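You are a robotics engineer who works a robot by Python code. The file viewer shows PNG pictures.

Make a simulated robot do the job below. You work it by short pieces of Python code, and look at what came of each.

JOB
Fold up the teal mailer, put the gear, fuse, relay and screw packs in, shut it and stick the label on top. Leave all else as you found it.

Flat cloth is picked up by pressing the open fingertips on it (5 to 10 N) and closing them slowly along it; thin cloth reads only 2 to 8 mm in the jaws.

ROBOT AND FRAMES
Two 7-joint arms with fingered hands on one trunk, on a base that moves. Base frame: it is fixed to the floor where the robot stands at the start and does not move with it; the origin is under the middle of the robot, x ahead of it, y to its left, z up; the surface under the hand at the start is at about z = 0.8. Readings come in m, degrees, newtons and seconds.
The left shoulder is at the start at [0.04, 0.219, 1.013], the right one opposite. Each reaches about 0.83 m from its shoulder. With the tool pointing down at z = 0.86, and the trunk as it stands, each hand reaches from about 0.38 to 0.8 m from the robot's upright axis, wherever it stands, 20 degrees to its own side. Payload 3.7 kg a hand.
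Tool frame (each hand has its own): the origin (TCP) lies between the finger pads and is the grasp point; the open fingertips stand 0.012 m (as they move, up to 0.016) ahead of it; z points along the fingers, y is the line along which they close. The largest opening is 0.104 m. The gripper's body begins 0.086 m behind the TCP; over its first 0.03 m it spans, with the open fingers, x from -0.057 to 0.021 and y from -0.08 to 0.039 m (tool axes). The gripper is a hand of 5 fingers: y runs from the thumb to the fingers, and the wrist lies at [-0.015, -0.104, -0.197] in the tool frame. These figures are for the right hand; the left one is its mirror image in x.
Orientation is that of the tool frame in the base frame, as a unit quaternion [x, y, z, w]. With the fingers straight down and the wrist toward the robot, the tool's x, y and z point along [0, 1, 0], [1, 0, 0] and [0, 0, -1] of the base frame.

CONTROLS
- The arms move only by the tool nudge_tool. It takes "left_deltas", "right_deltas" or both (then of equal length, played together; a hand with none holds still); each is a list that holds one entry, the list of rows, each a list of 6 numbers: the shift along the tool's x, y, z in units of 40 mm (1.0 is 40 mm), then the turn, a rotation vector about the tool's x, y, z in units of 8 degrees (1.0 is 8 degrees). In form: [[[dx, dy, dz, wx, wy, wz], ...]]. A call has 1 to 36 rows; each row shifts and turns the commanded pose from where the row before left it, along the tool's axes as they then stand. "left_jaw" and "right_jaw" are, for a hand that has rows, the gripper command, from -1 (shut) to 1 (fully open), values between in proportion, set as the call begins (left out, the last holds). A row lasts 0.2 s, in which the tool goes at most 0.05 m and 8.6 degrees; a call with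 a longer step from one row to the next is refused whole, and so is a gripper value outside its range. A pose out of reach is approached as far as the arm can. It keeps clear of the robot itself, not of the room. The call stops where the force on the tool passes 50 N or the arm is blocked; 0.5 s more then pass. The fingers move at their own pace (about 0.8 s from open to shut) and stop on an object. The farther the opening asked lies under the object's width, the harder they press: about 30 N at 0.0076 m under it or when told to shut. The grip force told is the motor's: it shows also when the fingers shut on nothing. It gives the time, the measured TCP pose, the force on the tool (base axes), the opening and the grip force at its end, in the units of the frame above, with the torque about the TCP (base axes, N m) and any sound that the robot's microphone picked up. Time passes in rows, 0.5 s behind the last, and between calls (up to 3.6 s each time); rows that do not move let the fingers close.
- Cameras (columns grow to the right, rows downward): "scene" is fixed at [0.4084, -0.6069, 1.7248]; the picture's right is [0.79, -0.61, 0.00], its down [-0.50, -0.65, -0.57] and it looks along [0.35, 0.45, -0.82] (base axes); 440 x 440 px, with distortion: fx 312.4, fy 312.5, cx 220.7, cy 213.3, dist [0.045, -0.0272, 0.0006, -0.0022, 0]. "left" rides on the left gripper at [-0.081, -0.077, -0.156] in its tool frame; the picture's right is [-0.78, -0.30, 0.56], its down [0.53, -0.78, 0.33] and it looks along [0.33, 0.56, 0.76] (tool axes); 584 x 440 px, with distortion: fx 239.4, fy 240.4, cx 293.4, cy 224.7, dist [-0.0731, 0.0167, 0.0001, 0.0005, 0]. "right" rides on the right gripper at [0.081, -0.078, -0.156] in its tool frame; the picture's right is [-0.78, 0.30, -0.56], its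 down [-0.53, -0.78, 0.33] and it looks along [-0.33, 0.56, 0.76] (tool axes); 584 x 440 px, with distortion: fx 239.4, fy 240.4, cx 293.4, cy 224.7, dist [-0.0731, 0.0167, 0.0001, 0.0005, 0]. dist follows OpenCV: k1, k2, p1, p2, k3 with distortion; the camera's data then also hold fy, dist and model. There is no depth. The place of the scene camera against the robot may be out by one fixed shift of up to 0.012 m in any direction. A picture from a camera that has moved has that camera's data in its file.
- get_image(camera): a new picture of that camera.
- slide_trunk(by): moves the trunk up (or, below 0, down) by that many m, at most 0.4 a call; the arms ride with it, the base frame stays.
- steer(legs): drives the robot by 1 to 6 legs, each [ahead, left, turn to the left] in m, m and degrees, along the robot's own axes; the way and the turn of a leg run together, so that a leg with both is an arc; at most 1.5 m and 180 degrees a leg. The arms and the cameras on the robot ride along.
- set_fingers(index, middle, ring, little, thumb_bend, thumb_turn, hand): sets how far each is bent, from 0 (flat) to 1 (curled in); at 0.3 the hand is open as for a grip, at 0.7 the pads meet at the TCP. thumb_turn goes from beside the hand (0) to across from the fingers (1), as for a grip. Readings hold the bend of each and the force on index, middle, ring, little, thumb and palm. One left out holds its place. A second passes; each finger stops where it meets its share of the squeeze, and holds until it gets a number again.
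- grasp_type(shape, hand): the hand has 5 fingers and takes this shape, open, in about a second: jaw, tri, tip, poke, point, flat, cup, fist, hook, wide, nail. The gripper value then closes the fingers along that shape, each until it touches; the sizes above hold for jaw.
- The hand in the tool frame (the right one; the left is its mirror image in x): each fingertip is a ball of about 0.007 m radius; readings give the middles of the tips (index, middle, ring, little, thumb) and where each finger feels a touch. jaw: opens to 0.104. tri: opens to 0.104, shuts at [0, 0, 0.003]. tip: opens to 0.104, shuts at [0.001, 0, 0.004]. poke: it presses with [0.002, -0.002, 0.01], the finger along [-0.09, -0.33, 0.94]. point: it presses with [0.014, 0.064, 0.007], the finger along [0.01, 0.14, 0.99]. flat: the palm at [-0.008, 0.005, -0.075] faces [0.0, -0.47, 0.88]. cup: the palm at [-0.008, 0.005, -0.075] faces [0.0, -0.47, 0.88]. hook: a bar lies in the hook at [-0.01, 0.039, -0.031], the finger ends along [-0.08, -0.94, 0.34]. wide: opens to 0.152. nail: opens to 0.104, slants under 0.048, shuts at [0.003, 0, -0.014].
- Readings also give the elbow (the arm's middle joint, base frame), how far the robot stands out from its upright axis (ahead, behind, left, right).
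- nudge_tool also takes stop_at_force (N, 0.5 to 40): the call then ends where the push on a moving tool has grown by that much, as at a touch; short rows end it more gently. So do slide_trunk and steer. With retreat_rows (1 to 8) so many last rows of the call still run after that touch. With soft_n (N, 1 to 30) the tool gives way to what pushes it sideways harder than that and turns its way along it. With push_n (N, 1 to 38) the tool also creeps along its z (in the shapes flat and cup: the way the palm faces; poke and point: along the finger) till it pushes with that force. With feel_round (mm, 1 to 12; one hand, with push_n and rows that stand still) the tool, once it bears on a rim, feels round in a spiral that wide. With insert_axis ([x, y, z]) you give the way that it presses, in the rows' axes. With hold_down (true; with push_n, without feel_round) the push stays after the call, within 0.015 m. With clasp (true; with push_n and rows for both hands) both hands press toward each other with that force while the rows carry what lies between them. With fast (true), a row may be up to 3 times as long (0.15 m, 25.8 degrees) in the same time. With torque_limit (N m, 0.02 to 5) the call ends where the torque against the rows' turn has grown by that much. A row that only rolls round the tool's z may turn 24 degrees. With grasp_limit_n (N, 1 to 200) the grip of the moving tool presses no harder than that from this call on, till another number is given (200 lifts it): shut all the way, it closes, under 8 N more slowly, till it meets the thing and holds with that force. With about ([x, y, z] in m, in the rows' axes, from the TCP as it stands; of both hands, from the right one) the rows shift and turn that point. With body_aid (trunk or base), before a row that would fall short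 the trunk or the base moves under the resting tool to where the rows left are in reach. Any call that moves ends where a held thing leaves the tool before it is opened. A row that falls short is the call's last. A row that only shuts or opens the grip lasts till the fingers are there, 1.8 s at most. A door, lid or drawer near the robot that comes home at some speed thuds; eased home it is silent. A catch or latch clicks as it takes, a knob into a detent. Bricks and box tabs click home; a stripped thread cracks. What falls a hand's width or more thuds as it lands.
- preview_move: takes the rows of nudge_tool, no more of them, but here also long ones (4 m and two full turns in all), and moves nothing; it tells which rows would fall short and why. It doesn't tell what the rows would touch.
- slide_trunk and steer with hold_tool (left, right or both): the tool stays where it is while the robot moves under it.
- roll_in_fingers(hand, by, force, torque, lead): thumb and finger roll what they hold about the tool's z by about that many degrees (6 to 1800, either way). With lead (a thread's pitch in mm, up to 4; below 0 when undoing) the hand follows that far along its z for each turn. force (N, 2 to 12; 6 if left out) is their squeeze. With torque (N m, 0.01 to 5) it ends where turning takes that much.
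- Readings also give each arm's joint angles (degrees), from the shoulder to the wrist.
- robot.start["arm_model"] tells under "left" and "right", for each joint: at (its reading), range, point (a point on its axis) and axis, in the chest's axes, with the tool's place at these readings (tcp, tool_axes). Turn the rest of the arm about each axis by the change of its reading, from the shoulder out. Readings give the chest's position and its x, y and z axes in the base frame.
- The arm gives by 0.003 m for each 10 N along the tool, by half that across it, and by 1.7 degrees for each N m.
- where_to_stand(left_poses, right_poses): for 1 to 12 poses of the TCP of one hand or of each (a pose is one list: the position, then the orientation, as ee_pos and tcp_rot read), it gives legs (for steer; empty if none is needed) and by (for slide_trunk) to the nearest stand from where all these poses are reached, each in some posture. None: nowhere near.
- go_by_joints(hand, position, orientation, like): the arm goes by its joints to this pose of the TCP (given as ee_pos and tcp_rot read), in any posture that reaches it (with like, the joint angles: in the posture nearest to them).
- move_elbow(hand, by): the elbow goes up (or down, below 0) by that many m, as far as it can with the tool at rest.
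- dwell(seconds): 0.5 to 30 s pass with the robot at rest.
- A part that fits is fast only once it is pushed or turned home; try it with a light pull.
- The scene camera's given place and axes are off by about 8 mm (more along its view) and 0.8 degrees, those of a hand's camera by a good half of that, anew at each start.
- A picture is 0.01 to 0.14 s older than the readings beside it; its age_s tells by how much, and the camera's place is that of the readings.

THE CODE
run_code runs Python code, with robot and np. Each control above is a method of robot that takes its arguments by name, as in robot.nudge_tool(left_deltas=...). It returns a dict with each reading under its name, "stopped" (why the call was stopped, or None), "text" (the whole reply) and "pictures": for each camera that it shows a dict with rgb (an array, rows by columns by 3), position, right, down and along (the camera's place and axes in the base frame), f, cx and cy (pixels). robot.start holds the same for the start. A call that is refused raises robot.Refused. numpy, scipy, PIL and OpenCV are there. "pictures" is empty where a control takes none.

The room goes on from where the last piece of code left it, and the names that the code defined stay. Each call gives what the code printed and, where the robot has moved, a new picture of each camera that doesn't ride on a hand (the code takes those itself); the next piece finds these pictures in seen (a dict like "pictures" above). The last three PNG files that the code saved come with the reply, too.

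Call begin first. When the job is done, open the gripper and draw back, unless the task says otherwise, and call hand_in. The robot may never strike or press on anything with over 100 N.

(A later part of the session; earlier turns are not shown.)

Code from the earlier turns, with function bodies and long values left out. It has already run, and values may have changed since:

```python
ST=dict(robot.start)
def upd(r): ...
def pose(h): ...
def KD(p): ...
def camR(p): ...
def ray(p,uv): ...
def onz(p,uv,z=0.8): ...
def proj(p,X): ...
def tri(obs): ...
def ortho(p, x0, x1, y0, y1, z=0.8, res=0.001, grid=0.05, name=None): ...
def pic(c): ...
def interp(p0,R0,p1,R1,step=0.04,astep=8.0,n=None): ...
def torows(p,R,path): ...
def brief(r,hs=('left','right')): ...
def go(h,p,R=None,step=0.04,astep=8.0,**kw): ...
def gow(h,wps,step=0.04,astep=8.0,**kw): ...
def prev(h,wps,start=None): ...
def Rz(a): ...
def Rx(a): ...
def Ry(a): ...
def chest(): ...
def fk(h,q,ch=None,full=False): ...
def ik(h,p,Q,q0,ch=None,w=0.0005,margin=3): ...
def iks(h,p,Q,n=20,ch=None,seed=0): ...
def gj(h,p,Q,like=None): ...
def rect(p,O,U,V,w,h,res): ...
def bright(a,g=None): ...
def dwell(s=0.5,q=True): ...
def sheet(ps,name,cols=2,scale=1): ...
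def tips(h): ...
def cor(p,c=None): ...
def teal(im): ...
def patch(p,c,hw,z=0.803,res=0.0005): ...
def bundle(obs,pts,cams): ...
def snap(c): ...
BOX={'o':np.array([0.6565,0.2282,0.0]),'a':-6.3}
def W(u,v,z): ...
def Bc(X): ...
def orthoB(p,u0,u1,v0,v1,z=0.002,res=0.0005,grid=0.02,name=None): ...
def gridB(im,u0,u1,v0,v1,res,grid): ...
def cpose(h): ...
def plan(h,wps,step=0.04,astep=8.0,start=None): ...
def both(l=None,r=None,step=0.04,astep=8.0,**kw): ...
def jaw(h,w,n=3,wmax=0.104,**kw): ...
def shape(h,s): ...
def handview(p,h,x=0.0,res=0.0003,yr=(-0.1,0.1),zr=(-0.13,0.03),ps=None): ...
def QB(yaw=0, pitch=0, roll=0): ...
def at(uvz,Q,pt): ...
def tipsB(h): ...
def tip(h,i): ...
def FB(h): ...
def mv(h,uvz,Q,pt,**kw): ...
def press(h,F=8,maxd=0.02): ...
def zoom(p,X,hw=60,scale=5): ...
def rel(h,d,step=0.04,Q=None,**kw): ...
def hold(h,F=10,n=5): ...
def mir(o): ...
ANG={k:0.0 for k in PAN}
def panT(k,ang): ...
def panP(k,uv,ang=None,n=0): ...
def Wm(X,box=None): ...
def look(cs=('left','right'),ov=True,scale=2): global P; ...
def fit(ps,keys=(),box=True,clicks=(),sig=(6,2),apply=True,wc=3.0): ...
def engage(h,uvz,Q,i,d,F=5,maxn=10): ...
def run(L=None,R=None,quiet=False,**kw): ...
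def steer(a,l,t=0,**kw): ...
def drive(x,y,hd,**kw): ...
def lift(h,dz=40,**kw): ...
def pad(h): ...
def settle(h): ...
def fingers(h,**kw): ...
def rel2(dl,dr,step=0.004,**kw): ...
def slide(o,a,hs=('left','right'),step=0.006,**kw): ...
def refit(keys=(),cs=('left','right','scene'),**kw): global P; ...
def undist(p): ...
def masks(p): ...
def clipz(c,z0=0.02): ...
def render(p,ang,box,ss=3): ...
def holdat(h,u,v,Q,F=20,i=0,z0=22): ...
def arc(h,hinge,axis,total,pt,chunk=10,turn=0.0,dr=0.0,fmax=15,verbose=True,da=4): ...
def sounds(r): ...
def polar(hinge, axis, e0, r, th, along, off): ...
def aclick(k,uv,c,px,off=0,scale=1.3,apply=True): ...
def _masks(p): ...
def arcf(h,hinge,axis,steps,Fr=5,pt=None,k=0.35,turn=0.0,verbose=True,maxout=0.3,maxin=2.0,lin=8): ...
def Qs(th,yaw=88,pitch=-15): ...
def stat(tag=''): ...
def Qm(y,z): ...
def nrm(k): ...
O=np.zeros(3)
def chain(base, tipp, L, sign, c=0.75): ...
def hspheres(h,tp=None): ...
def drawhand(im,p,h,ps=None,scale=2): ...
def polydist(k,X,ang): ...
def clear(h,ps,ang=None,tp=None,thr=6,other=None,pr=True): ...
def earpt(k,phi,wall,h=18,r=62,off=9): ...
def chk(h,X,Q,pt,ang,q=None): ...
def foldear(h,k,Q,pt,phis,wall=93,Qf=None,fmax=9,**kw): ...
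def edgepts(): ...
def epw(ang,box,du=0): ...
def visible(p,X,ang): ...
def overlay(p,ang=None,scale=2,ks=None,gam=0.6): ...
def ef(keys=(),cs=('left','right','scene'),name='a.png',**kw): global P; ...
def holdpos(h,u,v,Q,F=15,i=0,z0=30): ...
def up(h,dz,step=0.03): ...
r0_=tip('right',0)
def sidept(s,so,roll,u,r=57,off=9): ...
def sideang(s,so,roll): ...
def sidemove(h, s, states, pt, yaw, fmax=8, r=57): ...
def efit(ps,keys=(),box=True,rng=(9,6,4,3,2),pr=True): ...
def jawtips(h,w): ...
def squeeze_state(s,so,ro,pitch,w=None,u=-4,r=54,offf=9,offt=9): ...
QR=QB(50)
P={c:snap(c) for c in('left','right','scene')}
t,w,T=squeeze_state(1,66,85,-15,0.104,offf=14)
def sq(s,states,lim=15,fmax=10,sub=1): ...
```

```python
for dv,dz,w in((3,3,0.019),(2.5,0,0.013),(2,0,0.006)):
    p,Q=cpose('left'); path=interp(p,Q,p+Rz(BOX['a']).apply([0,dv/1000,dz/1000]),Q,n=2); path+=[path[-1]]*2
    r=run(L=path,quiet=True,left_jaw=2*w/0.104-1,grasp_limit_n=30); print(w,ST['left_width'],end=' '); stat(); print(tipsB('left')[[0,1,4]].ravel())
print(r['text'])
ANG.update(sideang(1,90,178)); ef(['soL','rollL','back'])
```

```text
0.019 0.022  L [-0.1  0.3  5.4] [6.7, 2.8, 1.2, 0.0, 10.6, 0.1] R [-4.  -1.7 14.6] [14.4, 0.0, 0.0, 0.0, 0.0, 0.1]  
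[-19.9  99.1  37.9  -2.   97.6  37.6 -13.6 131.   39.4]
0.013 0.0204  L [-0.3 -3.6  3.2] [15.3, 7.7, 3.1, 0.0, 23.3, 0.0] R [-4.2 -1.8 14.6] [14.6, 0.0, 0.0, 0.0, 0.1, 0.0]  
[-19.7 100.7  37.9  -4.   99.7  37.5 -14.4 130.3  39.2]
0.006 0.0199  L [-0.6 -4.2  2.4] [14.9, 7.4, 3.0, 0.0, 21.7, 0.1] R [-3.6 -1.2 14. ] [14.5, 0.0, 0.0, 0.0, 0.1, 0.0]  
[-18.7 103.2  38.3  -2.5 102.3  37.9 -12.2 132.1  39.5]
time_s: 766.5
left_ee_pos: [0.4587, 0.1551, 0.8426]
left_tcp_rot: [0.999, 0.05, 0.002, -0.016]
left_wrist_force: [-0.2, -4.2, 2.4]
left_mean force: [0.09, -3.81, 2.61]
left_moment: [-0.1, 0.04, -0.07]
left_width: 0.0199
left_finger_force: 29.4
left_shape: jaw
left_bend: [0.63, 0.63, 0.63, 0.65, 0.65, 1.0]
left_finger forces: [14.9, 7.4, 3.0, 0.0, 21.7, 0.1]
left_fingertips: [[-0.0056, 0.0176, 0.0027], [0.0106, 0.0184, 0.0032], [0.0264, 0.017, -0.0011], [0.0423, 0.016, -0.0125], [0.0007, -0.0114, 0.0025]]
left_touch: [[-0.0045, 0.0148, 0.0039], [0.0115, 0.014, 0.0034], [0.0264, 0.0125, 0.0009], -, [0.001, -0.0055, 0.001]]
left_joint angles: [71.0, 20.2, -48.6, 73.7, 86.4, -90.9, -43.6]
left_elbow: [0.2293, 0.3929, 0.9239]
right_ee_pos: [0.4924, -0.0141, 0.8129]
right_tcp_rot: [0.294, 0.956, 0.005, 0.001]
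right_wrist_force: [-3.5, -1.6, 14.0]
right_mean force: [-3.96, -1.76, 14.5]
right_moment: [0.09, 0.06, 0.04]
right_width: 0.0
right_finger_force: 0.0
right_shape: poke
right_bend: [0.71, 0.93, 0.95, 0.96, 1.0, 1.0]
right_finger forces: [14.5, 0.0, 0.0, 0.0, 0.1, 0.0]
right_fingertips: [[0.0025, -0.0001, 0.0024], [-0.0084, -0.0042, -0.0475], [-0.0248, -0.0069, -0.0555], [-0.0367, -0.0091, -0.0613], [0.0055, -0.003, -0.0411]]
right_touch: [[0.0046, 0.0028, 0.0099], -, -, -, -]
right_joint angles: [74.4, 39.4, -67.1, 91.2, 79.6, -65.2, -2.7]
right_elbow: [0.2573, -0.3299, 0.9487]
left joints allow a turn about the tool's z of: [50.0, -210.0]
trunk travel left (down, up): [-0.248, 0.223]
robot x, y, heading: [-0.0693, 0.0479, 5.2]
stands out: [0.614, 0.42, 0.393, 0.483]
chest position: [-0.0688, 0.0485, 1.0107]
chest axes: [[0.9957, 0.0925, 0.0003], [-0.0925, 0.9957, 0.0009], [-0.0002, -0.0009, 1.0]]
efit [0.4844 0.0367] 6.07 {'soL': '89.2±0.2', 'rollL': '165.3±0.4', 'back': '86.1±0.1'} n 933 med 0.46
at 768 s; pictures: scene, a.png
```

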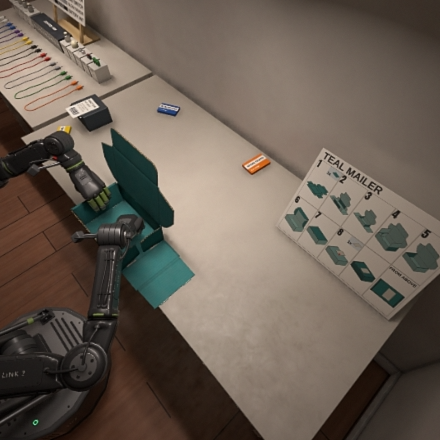

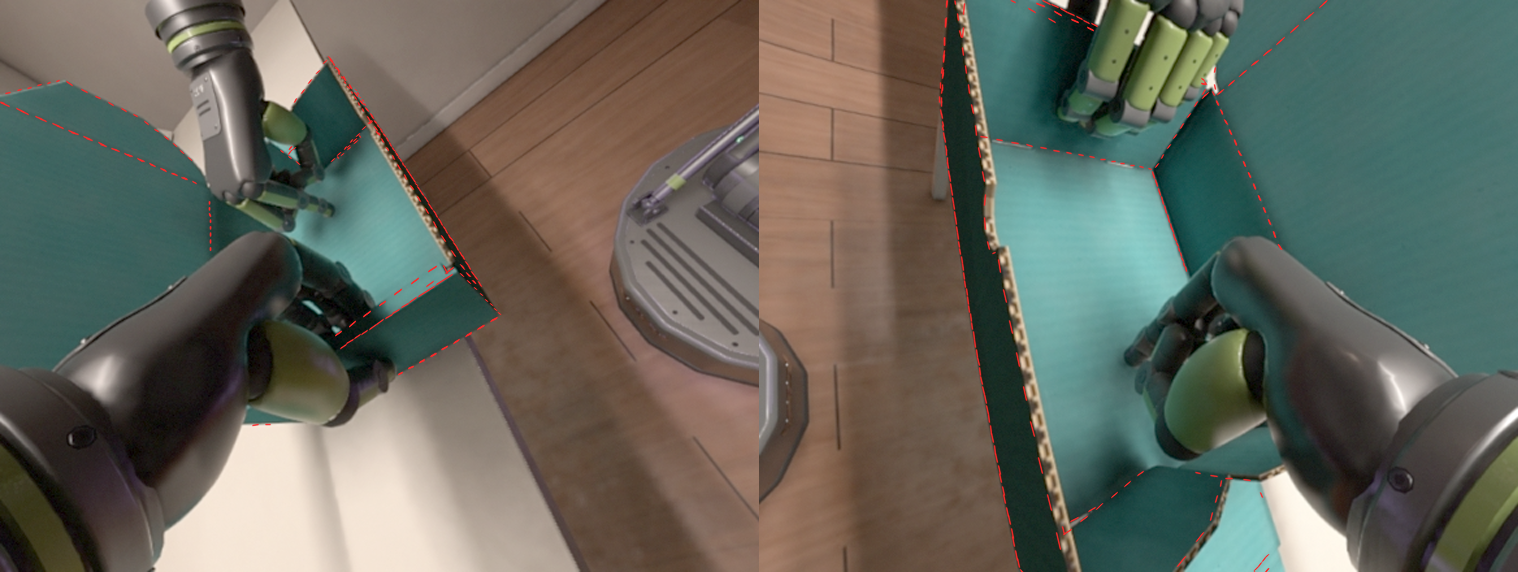

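```python
def px(c,x,y,z=3,off=None,scale=1.3):
    off=(759 if c=='right' else 0) if off is None else off
    return (Bc(onz(P[c],(np.array([x-off,y])+0.5)/scale-0.5,0.801+z/1000))*1000).round(1)
print(px('right',1000,143),px('right',1140,166))
sheet([zoom(P['right'],Wm([[0,105,30]])[0],90,4),zoom(P['left'],Wm([[-65,120,70]])[0],45,8)],'a.png')
```

```text
[-49.9 103.4   3. ] [ 67.8 106.8   3. ]
at 768 s; pictures: a.png
```

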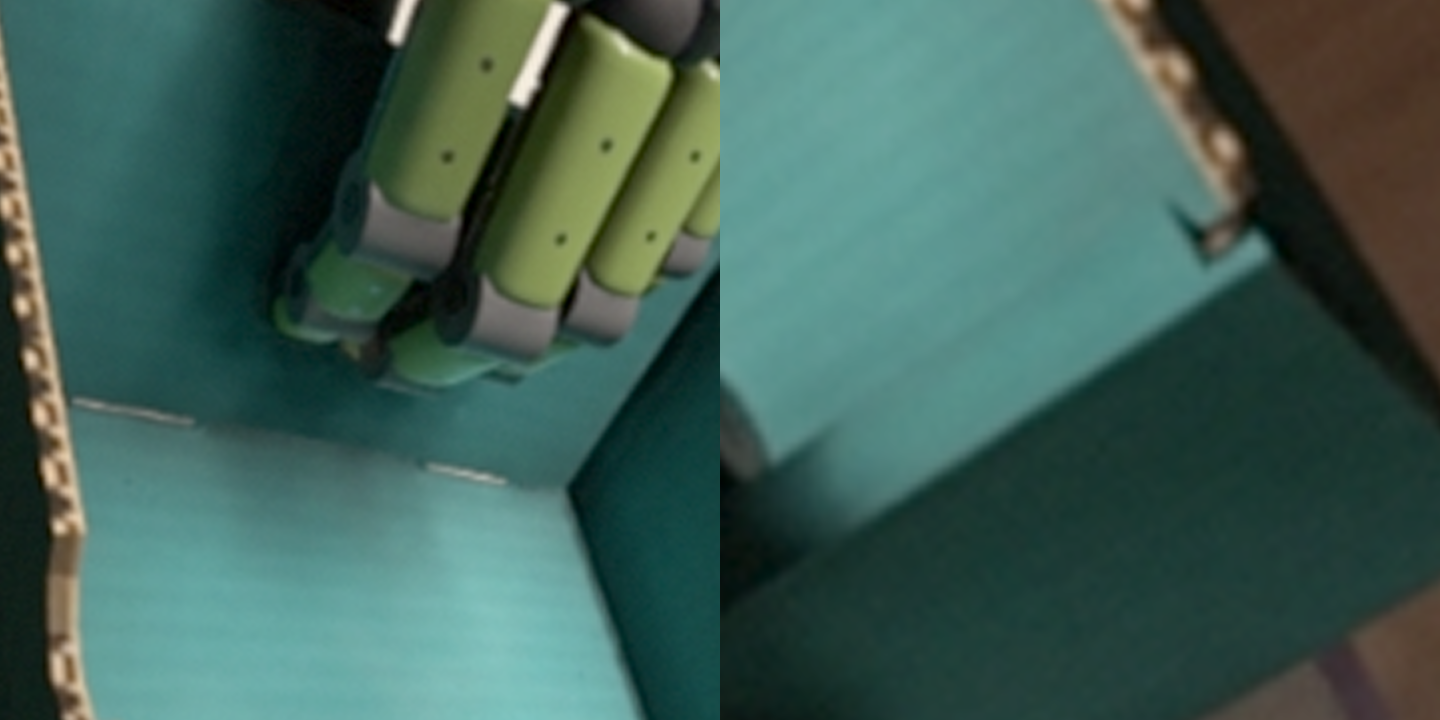

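```python
t4=tip('left',4)
for k in range(3):
    p,Q=cpose('left'); X=Bc(p+Q.apply(t4))*1000
    Qn=Rz(BOX['a'])*Rx(-4)*Rz(-BOX['a'])*Q
    path=interp(p,Q,*at(X+[0,0,0.7],Qn,t4),n=2); path+=[path[-1]]
    r=run(L=path,quiet=True); print(ST['left_width'],end=' '); stat(); print(tipsB('left')[[0,1,4]].ravel())
    if ST['left_width']<0.013: break
ef(['soL','rollL','back'])
```

```text
0.0121  L [ 1.5  1.4 -0.9] [8.0, 5.6, 1.9, 0.8, 17.6, 0.0] R [-4.8 -3.  14.7] [15.0, 0.0, 0.1, 0.0, 0.1, 0.0]  
[-18.9 111.7  37.1  -1.5 112.5  37.2 -12.7 131.3  38.5]
efit [0.4847 0.0367] 5.99 {'soL': '89.6±0.2', 'rollL': '179.6±0.3', 'back': '86.1±0.1'} n 991 med 0.49
at 771 s; pictures: scene, a.png
```

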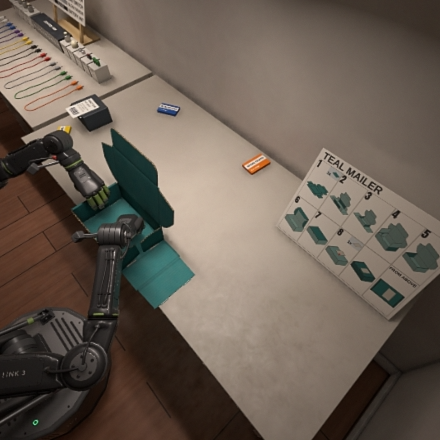

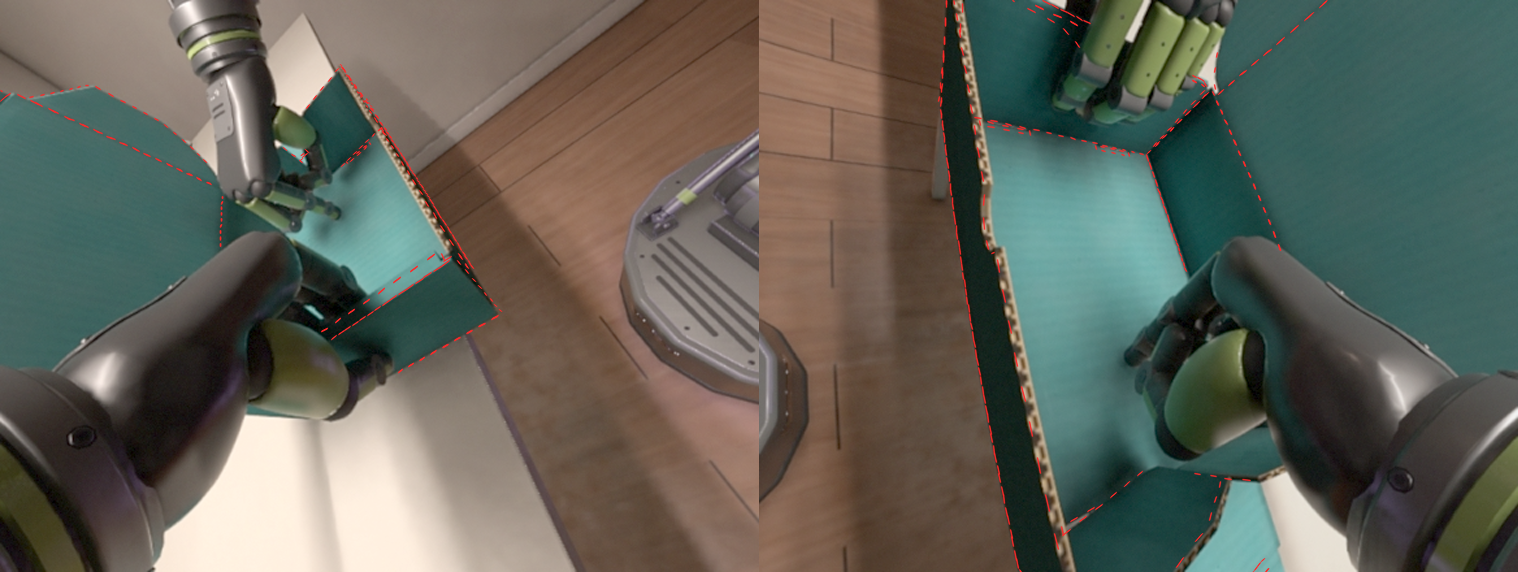

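```python
print([l for l in r['text'].split('\n') if not any(l.startswith(k) for k in('left_','right_'))])
p,Q=cpose('left'); X=Bc(p+Q.apply(t4))*1000; Qn=Rz(BOX['a'])*Rx(3)*Rz(-BOX['a'])*Q
r=run(L=interp(p,Q,*at(X+[0,0,-0.7],Qn,t4),n=2)+[at(X+[0,0,-0.7],Qn,t4)]*3,quiet=True,left_jaw=-1,grasp_limit_n=30); print(ST['left_width']); stat(); print(r['text'].split('\n')[-3:],set(r.keys())-set(robot.start.keys()))
r=jaw('left',0.05,n=4,quiet=True); stat(); dwell(2)
ef(['soL','rollL','back','front'])
```

```text
['time_s: 771.4', "left joints allow a turn about the tool's z of: [60.0, -220.0]", 'trunk travel left (down, up): [-0.248, 0.223]', 'robot x, y, heading: [-0.0693, 0.0479, 5.2]', 'stands out: [0.614, 0.42, 0.4, 0.483]', 'chest position: [-0.0675, 0.0493, 1.0098]', 'chest axes: [[0.9957, 0.0925, -0.0003], [-0.0925, 0.9957, 0.0002], [0.0003, -0.0002, 1.0]]']
0.0106
 L [-0.2  1.3  1.2] [10.7, 7.1, 2.5, 1.1, 23.3, 0.0] R [-3.5 -2.5 14.5] [14.8, 0.0, 0.0, 0.0, 0.1, 0.0]  
['stands out: [0.614, 0.42, 0.396, 0.483]', 'chest position: [-0.0678, 0.0493, 1.0098]', 'chest axes: [[0.9957, 0.0926, 0.0], [-0.0926, 0.9957, 0.0002], [0.0, -0.0002, 1.0]]'] {'left_touch', "left joints allow a turn about the tool's z of", 'right_touch', 'right_mean force', 'left_mean force'}
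 L [0.6 0.3 0.2] [0.0, 0.0, 0.0, 0.1, 0.1, 0.1] R [-3.5 -1.7 15.2] [15.0, 0.1, 0.1, 0.1, 0.1, 0.0]  heard: click, click
efit [0.4847 0.0369] 6.01 {'soL': '89.4±0.2', 'rollL': '177.4±0.4', 'back': '86.3±0.1', 'front': '87.5±0.1'} n 953 med 0.48
at 777 s; pictures: scene, a.png
```

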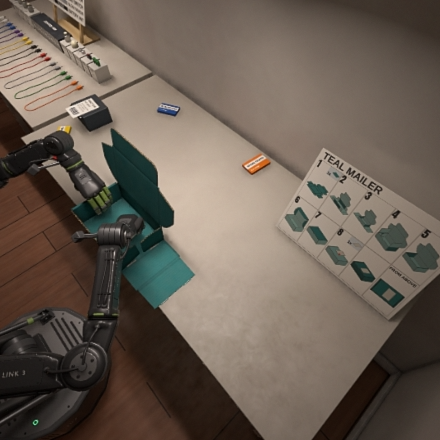

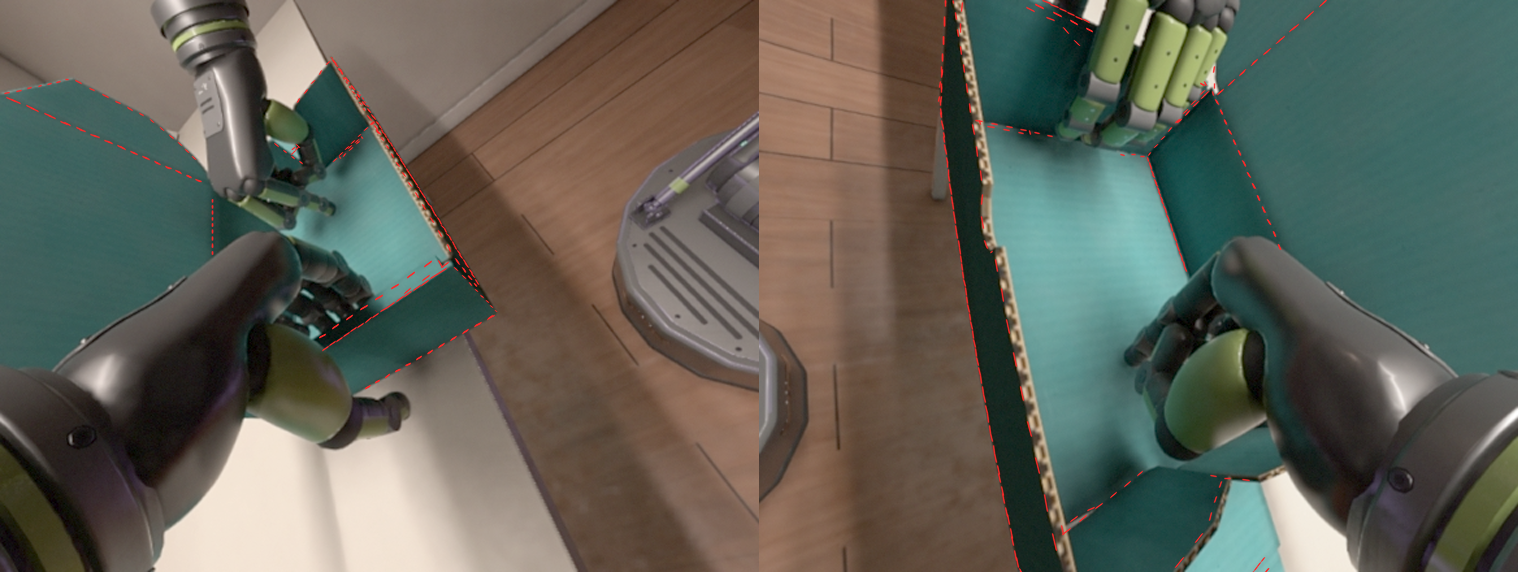

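```python
def edge_u(v):
    a=W(0,v/1000,0); d=Rz(BOX['a']).apply([1,0,0]); return 1000*(0.4293-0.0838*a[1]-a[0])/(d[0]+0.0838*d[1])
print(edge_u(-268),edge_u(0),edge_u(268))
up('right',20); up('right',110)
jaw('left',0.0,n=5,quiet=True,grasp_limit_n=12); stat()
slide((0.477,0.037),4.0,hs=('left',),step=0.003)
jaw('left',0.05,n=4,quiet=True,grasp_limit_n=200); up('left',100)
ef(['back','front','feR','beR']); print(edge_u(-268),edge_u(0),edge_u(268))
```

```text
-63.99137900710531 -58.2658214572994 -52.54026390749356
 L [ 1.1 -0.2 -0.4] [6.9, 2.4, 2.3, 0.1, 11.6, 0.0] R [-0.3 -0.6  0.5] [0.1, 0.0, 0.1, 0.0, 0.0, 0.0]  
t=783.6 stop=None
  l p=[0.4532 0.1581 0.8401] F=[-0.4, -0.4, -0.2] w=0.0047 ff=[7.3, 2.0, 1.6, 0.0, 10.8, 0.1]
  err left [ 0.0001  0.0009 -0.0008] 0.2 [ 70.  21. -48.  75.  87. -92. -45.]
efit [0.4895 0.0438] 10.38 {'back': '86.3±0.1', 'front': '87.6±0.1', 'feR': '99.2±0.3', 'beR': '93.0±0.5'} n 1177 med 0.5
-90.18820550648881 -63.940587772701505 -37.69297003891415
at 787 s; pictures: scene, a.png
```

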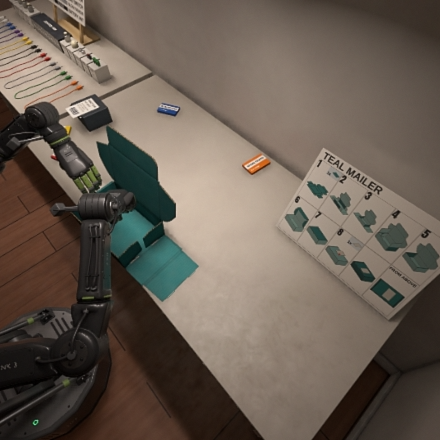

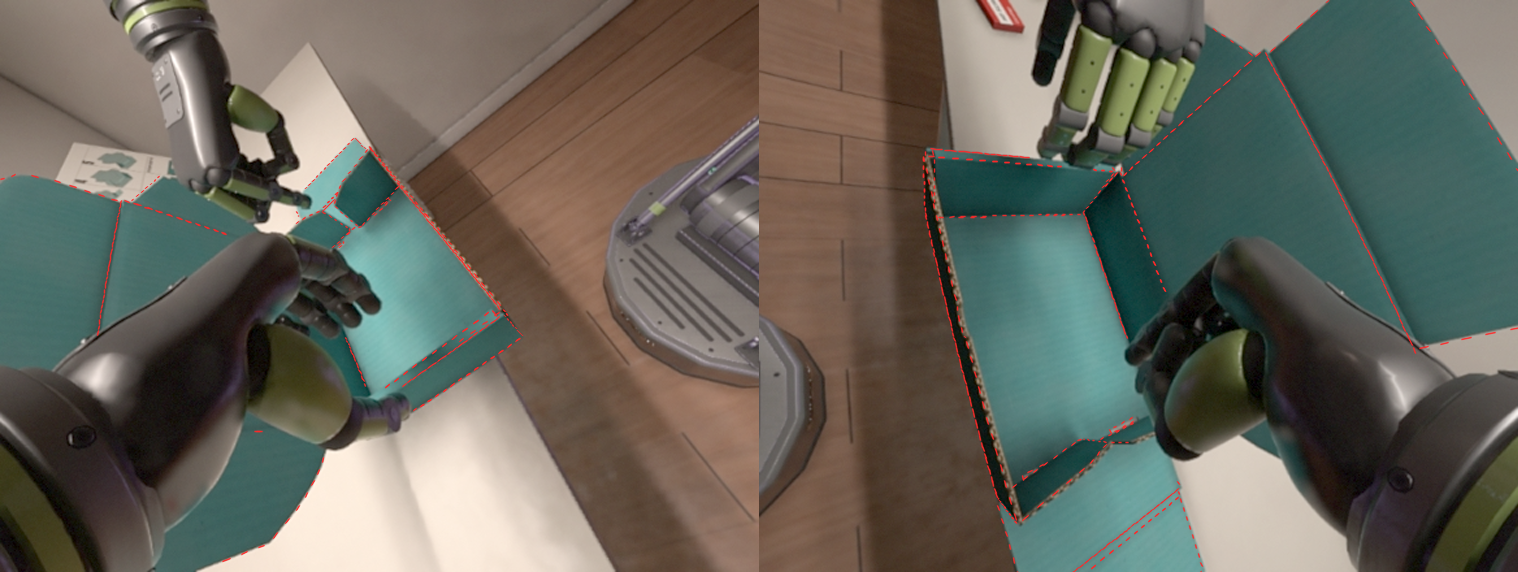

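```python
up('left',-100,step=0.02); jaw('left',0.0,n=5,quiet=True,grasp_limit_n=12); stat()
slide((0.477,0.037),3.5,hs=('left',),step=0.003)
ef([],rng=(14,9,6,3,2)); print(edge_u(-268),edge_u(0),edge_u(268))
```

```text
L [ 0.7 -0.1  0. ] [5.9, 2.8, 2.8, 0.1, 11.4, 0.1] R [ 0.8 -0.1  0.3] [0.1, 0.0, 0.1, 0.0, 0.0, 0.0]  
t=793.1 stop=None
  l p=[0.4562 0.155  0.8398] F=[0.2, 0.8, -0.8] w=0.0050 ff=[7.8, 2.6, 0.8, 0.1, 11.1, 0.1]
  err left [ 0.0017  0.001  -0.0011] 0.2 [ 72.  19. -49.  70.  90. -94. -53.]
efit [0.4902 0.0383] 9.36 {} n 1029 med 0.5
-85.49960377153752 -64.09193628809935 -42.684268804661166
at 793 s; pictures: scene, a.png
```

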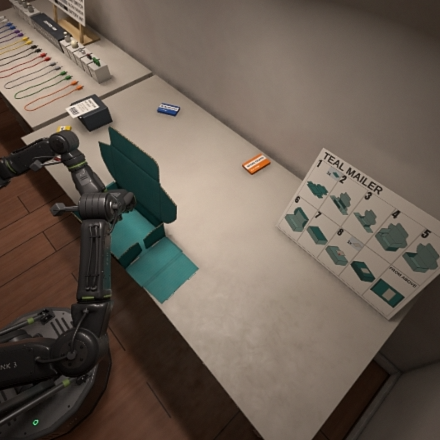

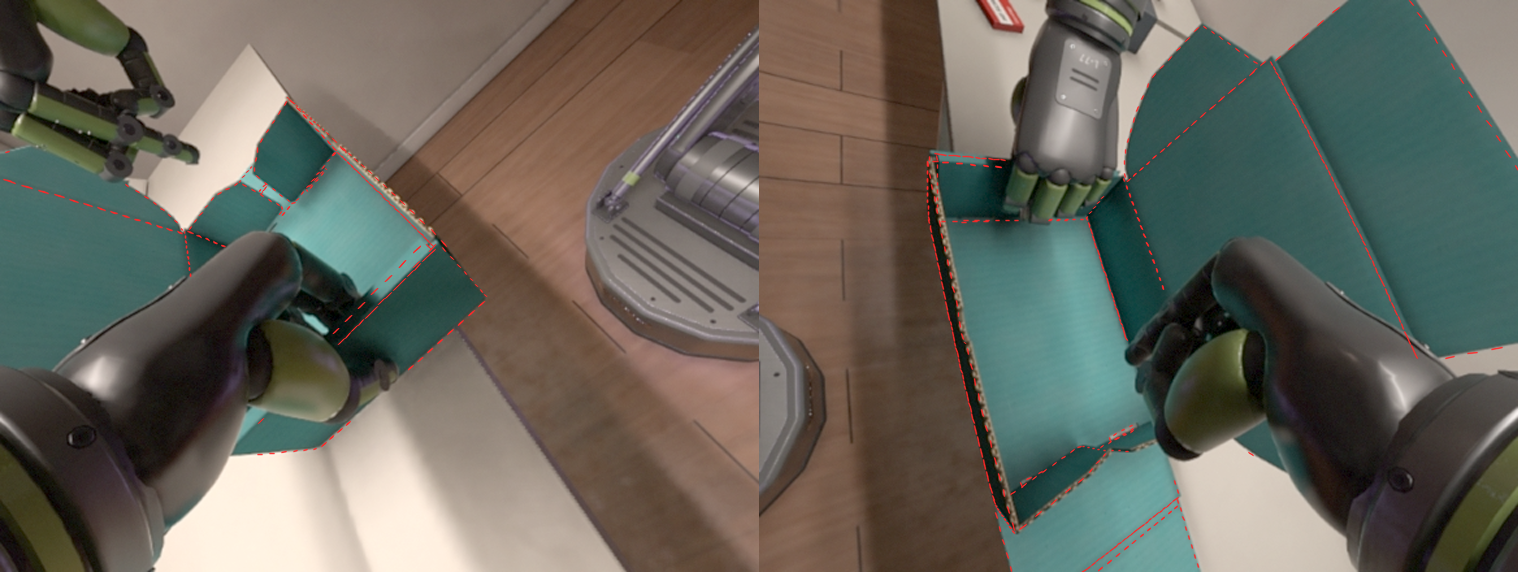

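```python
jaw('left',0.0,n=2,quiet=True,grasp_limit_n=22)
for k in range(4):
    if BOX['a']<4.6: break
    slide((0.477,0.037),3.0,hs=('left',),step=0.003,quiet=True)
    BOX['a']+=2; BOX['o']+=[0.004,0,0]
    ef([],rng=(16,10,6,3,2)); print(edge_u(-268),edge_u(0),edge_u(268),ST['left_moment'])
```

```text
efit [0.4701 0.0373] 0.12 {} n 1054 med 0.49
-21.98240919421223 -43.87258114611997 -65.76275309802776 [-0.01, -0.02, 0.0]
at 795 s; pictures: scene, a.png
```

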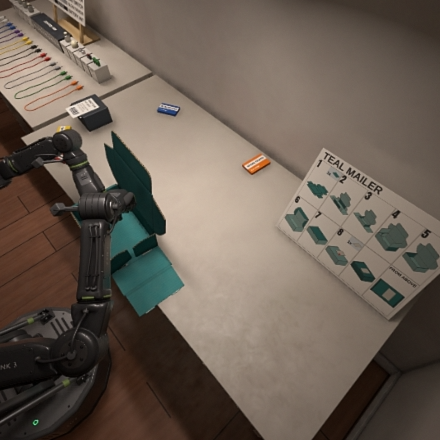

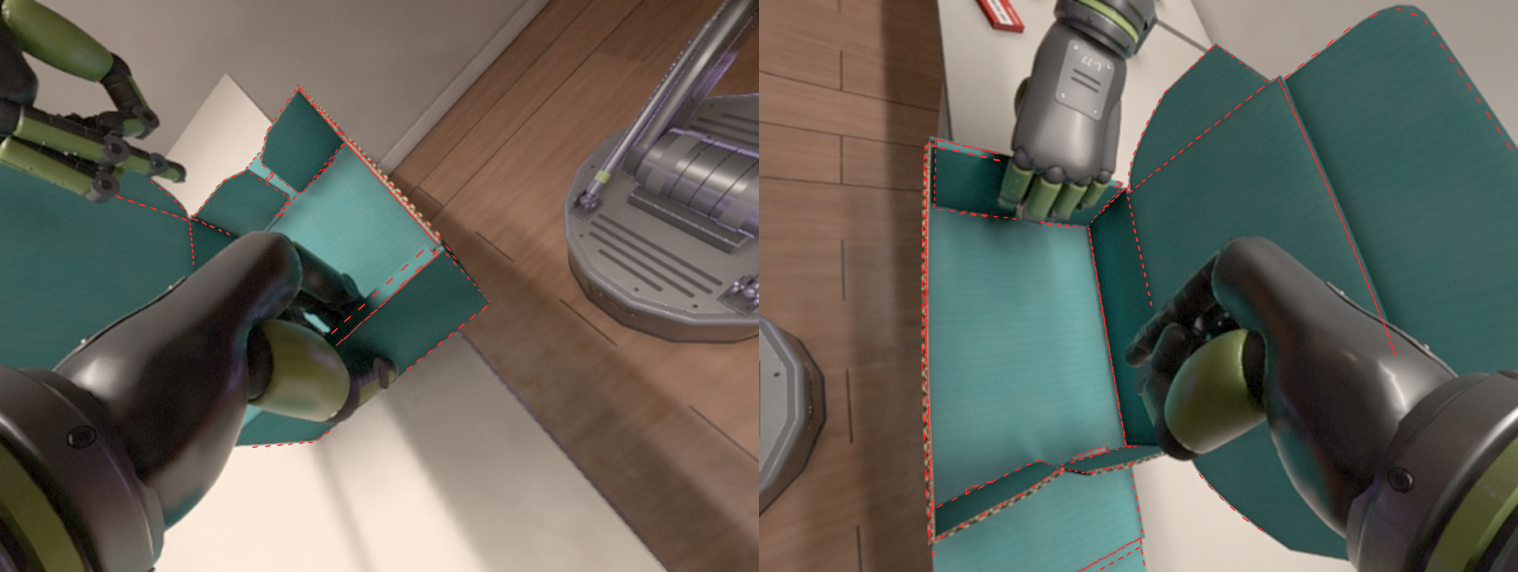

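```python
slide((0.478,0.038),1.5,hs=('left',),step=0.003,quiet=True)
jaw('left',0.05,n=4,quiet=True,grasp_limit_n=200); up('left',110)
ef([]); print(edge_u(-268),edge_u(0),edge_u(268))
both(at((-20,130,150),QB(-50),O),at((-20,-230,150),QB(20),r0_),quiet=True)
shape('left','poke'); shape('right','point'); fingers('right',index=0.0); fingers('right',thumb_bend=1.0,thumb_turn=1.0)
drive(-0.19,-0.0,2.0)
l0=tip('left',0); t0=tip('right',0); QL=QB(-50); QR=QB(8,-28)
mv('left',(0,45,125),QL,l0); mv('right',(-105,-268,130),QB(8,-10),t0,quiet=True); mv('right',(-105,-268,30),QR,t0)
ef(['front','back','lid','feR','beR'])
q=None
for so,ro,u,pt_,off in((0,0,-66,-28,13),(20,10,-62,-28,13),(60,20,-60,-22,10),(90,20,-58,-15,9),(90,60,-58,-12,9),(91,122,-48,8,9)): q=chk('right',sidept(-1,so,ro,u,off=off),QB(8,pt_),t0,sideang(-1,so,ro),q)
```

```text
efit [0.4739 0.038 ] -0.89 {} n 1161 med 0.46
-21.168529844952218 -47.82154900469292 -74.47456816443356
base [-0.1872, 0.0018, 2.1] None
t=811.6 stop=None
  l p=[0.4763 0.0882 0.9285] F=[0.5, -0.2, -0.4] w=0.0000 ff=[0.1, 0.1, 0.0, 0.0, 0.1, 0.0]
  err left [ 0.0007  0.0025 -0.0008] 0.3 [ 89.   8. -50.  39.  74. -81. -28.]
t=813.9 stop=None
  r p=[ 0.2938 -0.2507  0.7638] F=[-1.0, 0.0, -0.1] w=0.0452 ff=[0.0, 0.1, 0.0, 0.2, 0.0, 0.1]
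  err right [ 0.0004 -0.0015 -0.0016] 0.3 [ 47.  77. -71. 132.   2. -50.  82.]
efit [0.474  0.0384] -0.81 {'front': '87.5±0.2', 'back': '86.6±0.2', 'lid': '-6.5±0.4', 'feR': '98.4±0.5', 'beR': '92.6±0.4'} n 1284 med 0.49
[ -66. -269.  -12.] [ 45.  69. -72. 120.  -3. -45.  83.] 0.0 index2/siR:0 index3/siR:0
[ -62. -262.   49.] [ 53.  71. -70. 125.  11. -49.  75.] 0.0 index2/siR:0 index3/siR:0
[ -60. -188.  131.] [ 72.  57. -67. 127.  34. -74.  65.] 0.0 index2/siR:2 index3/siR:1
[ -58. -114.  144.] [ 80.  41. -68. 121.  42. -88.  66.] 0.0 index3/siR:0
[-58. -78. 123.] [ 80.  34. -70. 117.  42. -91.  68.] 0.0 index3/siR:0
[-48. -66.  60.] [ 80.  27. -68. 100.  58. -95.  60.] 0.0 index3/siR:0
at 814 s; pictures: scene, a.png
```

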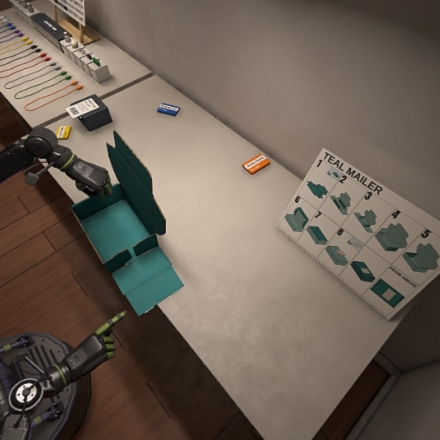

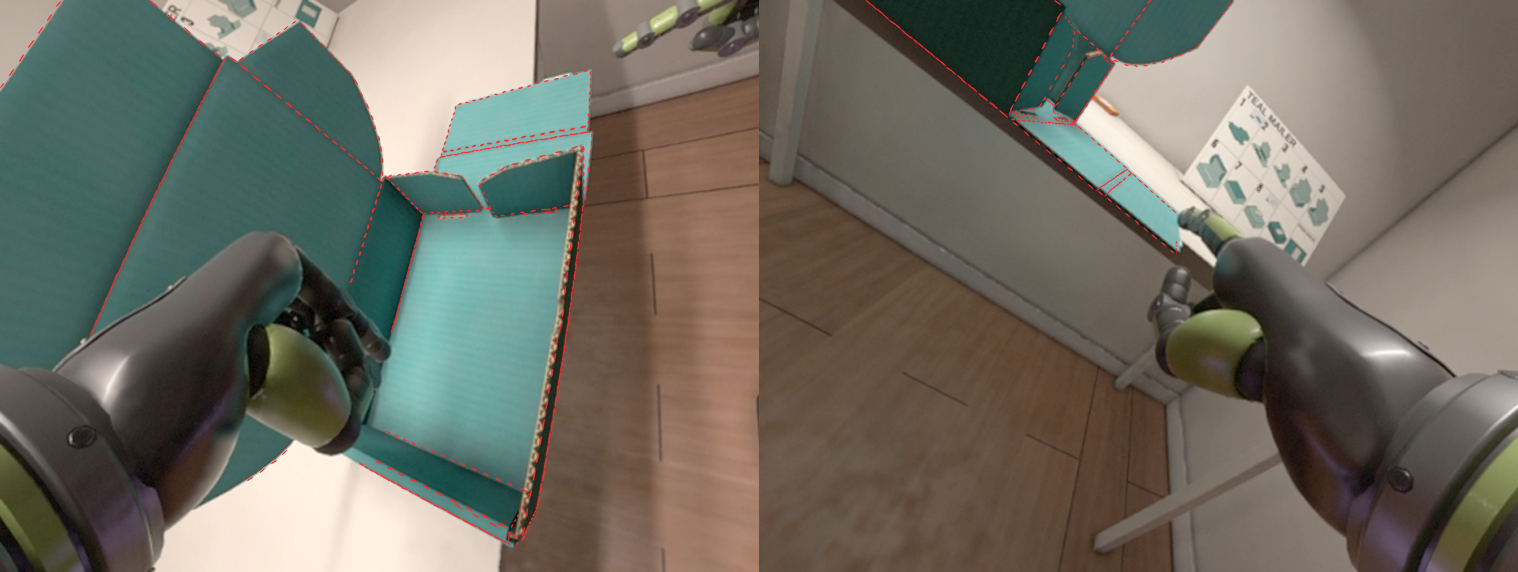

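```python
holdpos('left',5,45,QL,16)
gow('right',[at((-100,-268,-13),QR,t0)+(0.015,),at((-64,-268,-13),QR,t0)+(0.008,)],quiet=True); stat()
ok=sidemove('right',-1,[(0,0,-64,-28,13),(6,4,-64,-28,13),(20,12,-62,-28,13),(45,14,-60,-24,11),(70,14,-58,-20,10)],t0,8)
ANG.update(sideang(-1,67,15)); ef(['soR','rollR','back','lid'],name='b.png')
if ok: ok=sidemove('right',-1,[(70,14,-58,-20,10),(88,16,-58,-16,9),(90,35,-58,-12,9),(90,55,-58,-12,9),(90,75,-56,-8,9),(91,100,-52,0,9),(91,122,-48,8,9)],t0,8)
ANG.update(sideang(-1,90,113)); ef(['soR','rollR'])
```

```text
hold [ 4.5 47.5  8.1] [ 0.9  0.8 15.2]
 L [-1.7  2.1 17.3] [16.8, 0.1, 0.0, 0.1, 0.0, 0.0] R [0.7 0.6 0.2] [0.1, 0.0, 0.1, 0.0, 0.0, 0.0]  
[6. 4.] L [-1.6  4.1 17.3] [17.0, 0.1, 0.1, 0.0, 0.0, 0.1] R [ 0.5  0.7 -1. ] [0.5, 0.1, 0.0, 0.0, 0.0, 0.1]  
[20. 12.] L [ 3.7 -1.2 13.9] [14.9, 0.0, 0.1, 0.0, 0.0, 0.0] R [-0.7 -0.  -0.8] [1.0, 0.0, 0.0, 0.0, 0.1, 0.1]  
[45. 14.] L [ 1.4 -1.2 10.5] [10.6, 0.0, 0.0, 0.0, 0.0, 0.0] R [-0.   0.1 -0.5] [0.9, 0.1, 0.0, 0.1, 0.1, 0.0]  
[70. 14.] L [-1.7  1.3 11.2] [11.3, 0.0, 0.0, 0.0, 0.1, 0.0] R [ 0.  -0.7 -1. ] [0.8, 0.0, 0.0, 0.1, 0.0, 0.0]  
efit [0.4658 0.0463] -1.86 {'soR': '57.0±0.2', 'rollR': '35.9±0.5', 'back': '87.0±0.2', 'lid': '-6.6±0.3'} n 1073 med 0.49
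[88. 16.] L [-4.3  4.1 15.7] [15.4, 0.1, 0.0, 0.0, 0.1, 0.1] R [ 0.1 -1.1  0.2] [1.1, 0.0, 0.0, 0.0, 0.0, 0.0]  
[90. 35.] L [-5.1  5.9 17.2] [17.0, 0.0, 0.0, 0.0, 0.1, 0.0] R [ 0.2 -2.   0.7] [2.0, 0.0, 0.0, 0.0, 0.0, 0.0]  
[90. 55.] L [-4.7  5.8 18.7] [18.1, 0.0, 0.0, 0.0, 0.0, 0.0] R [-0.6 -1.7  1.4] [1.9, 0.0, 0.0, 0.0, 0.1, 0.1]  
[90. 75.] L [ 0.1  1.7 19.3] [18.6, 0.0, 0.0, 0.1, 0.1, 0.0] R [-0.2 -0.6  2.3] [2.0, 0.1, 0.0, 0.1, 0.0, 0.0]  
[ 91. 100.] L [ 3.3 -3.1 12.4] [12.7, 0.0, 0.0, 0.0, 0.0, 0.1] R [-0.3 -0.1  1.3] [1.2, 0.1, 0.0, 0.0, 0.0, 0.0]  
[ 91. 122.] L [ 2.5 -2.3 11.1] [10.5, 0.1, 0.0, 0.0, 0.1, 0.1] R [0.1 2.1 2.8] [2.8, 0.1, 0.1, 0.1, 0.1, 0.0]  
efit [0.4626 0.0486] -2.16 {'soR': '88.0±0.2', 'rollR': '117.4±0.6'} n 873 med 0.5
at 842 s; pictures: scene, b.png, a.png
```

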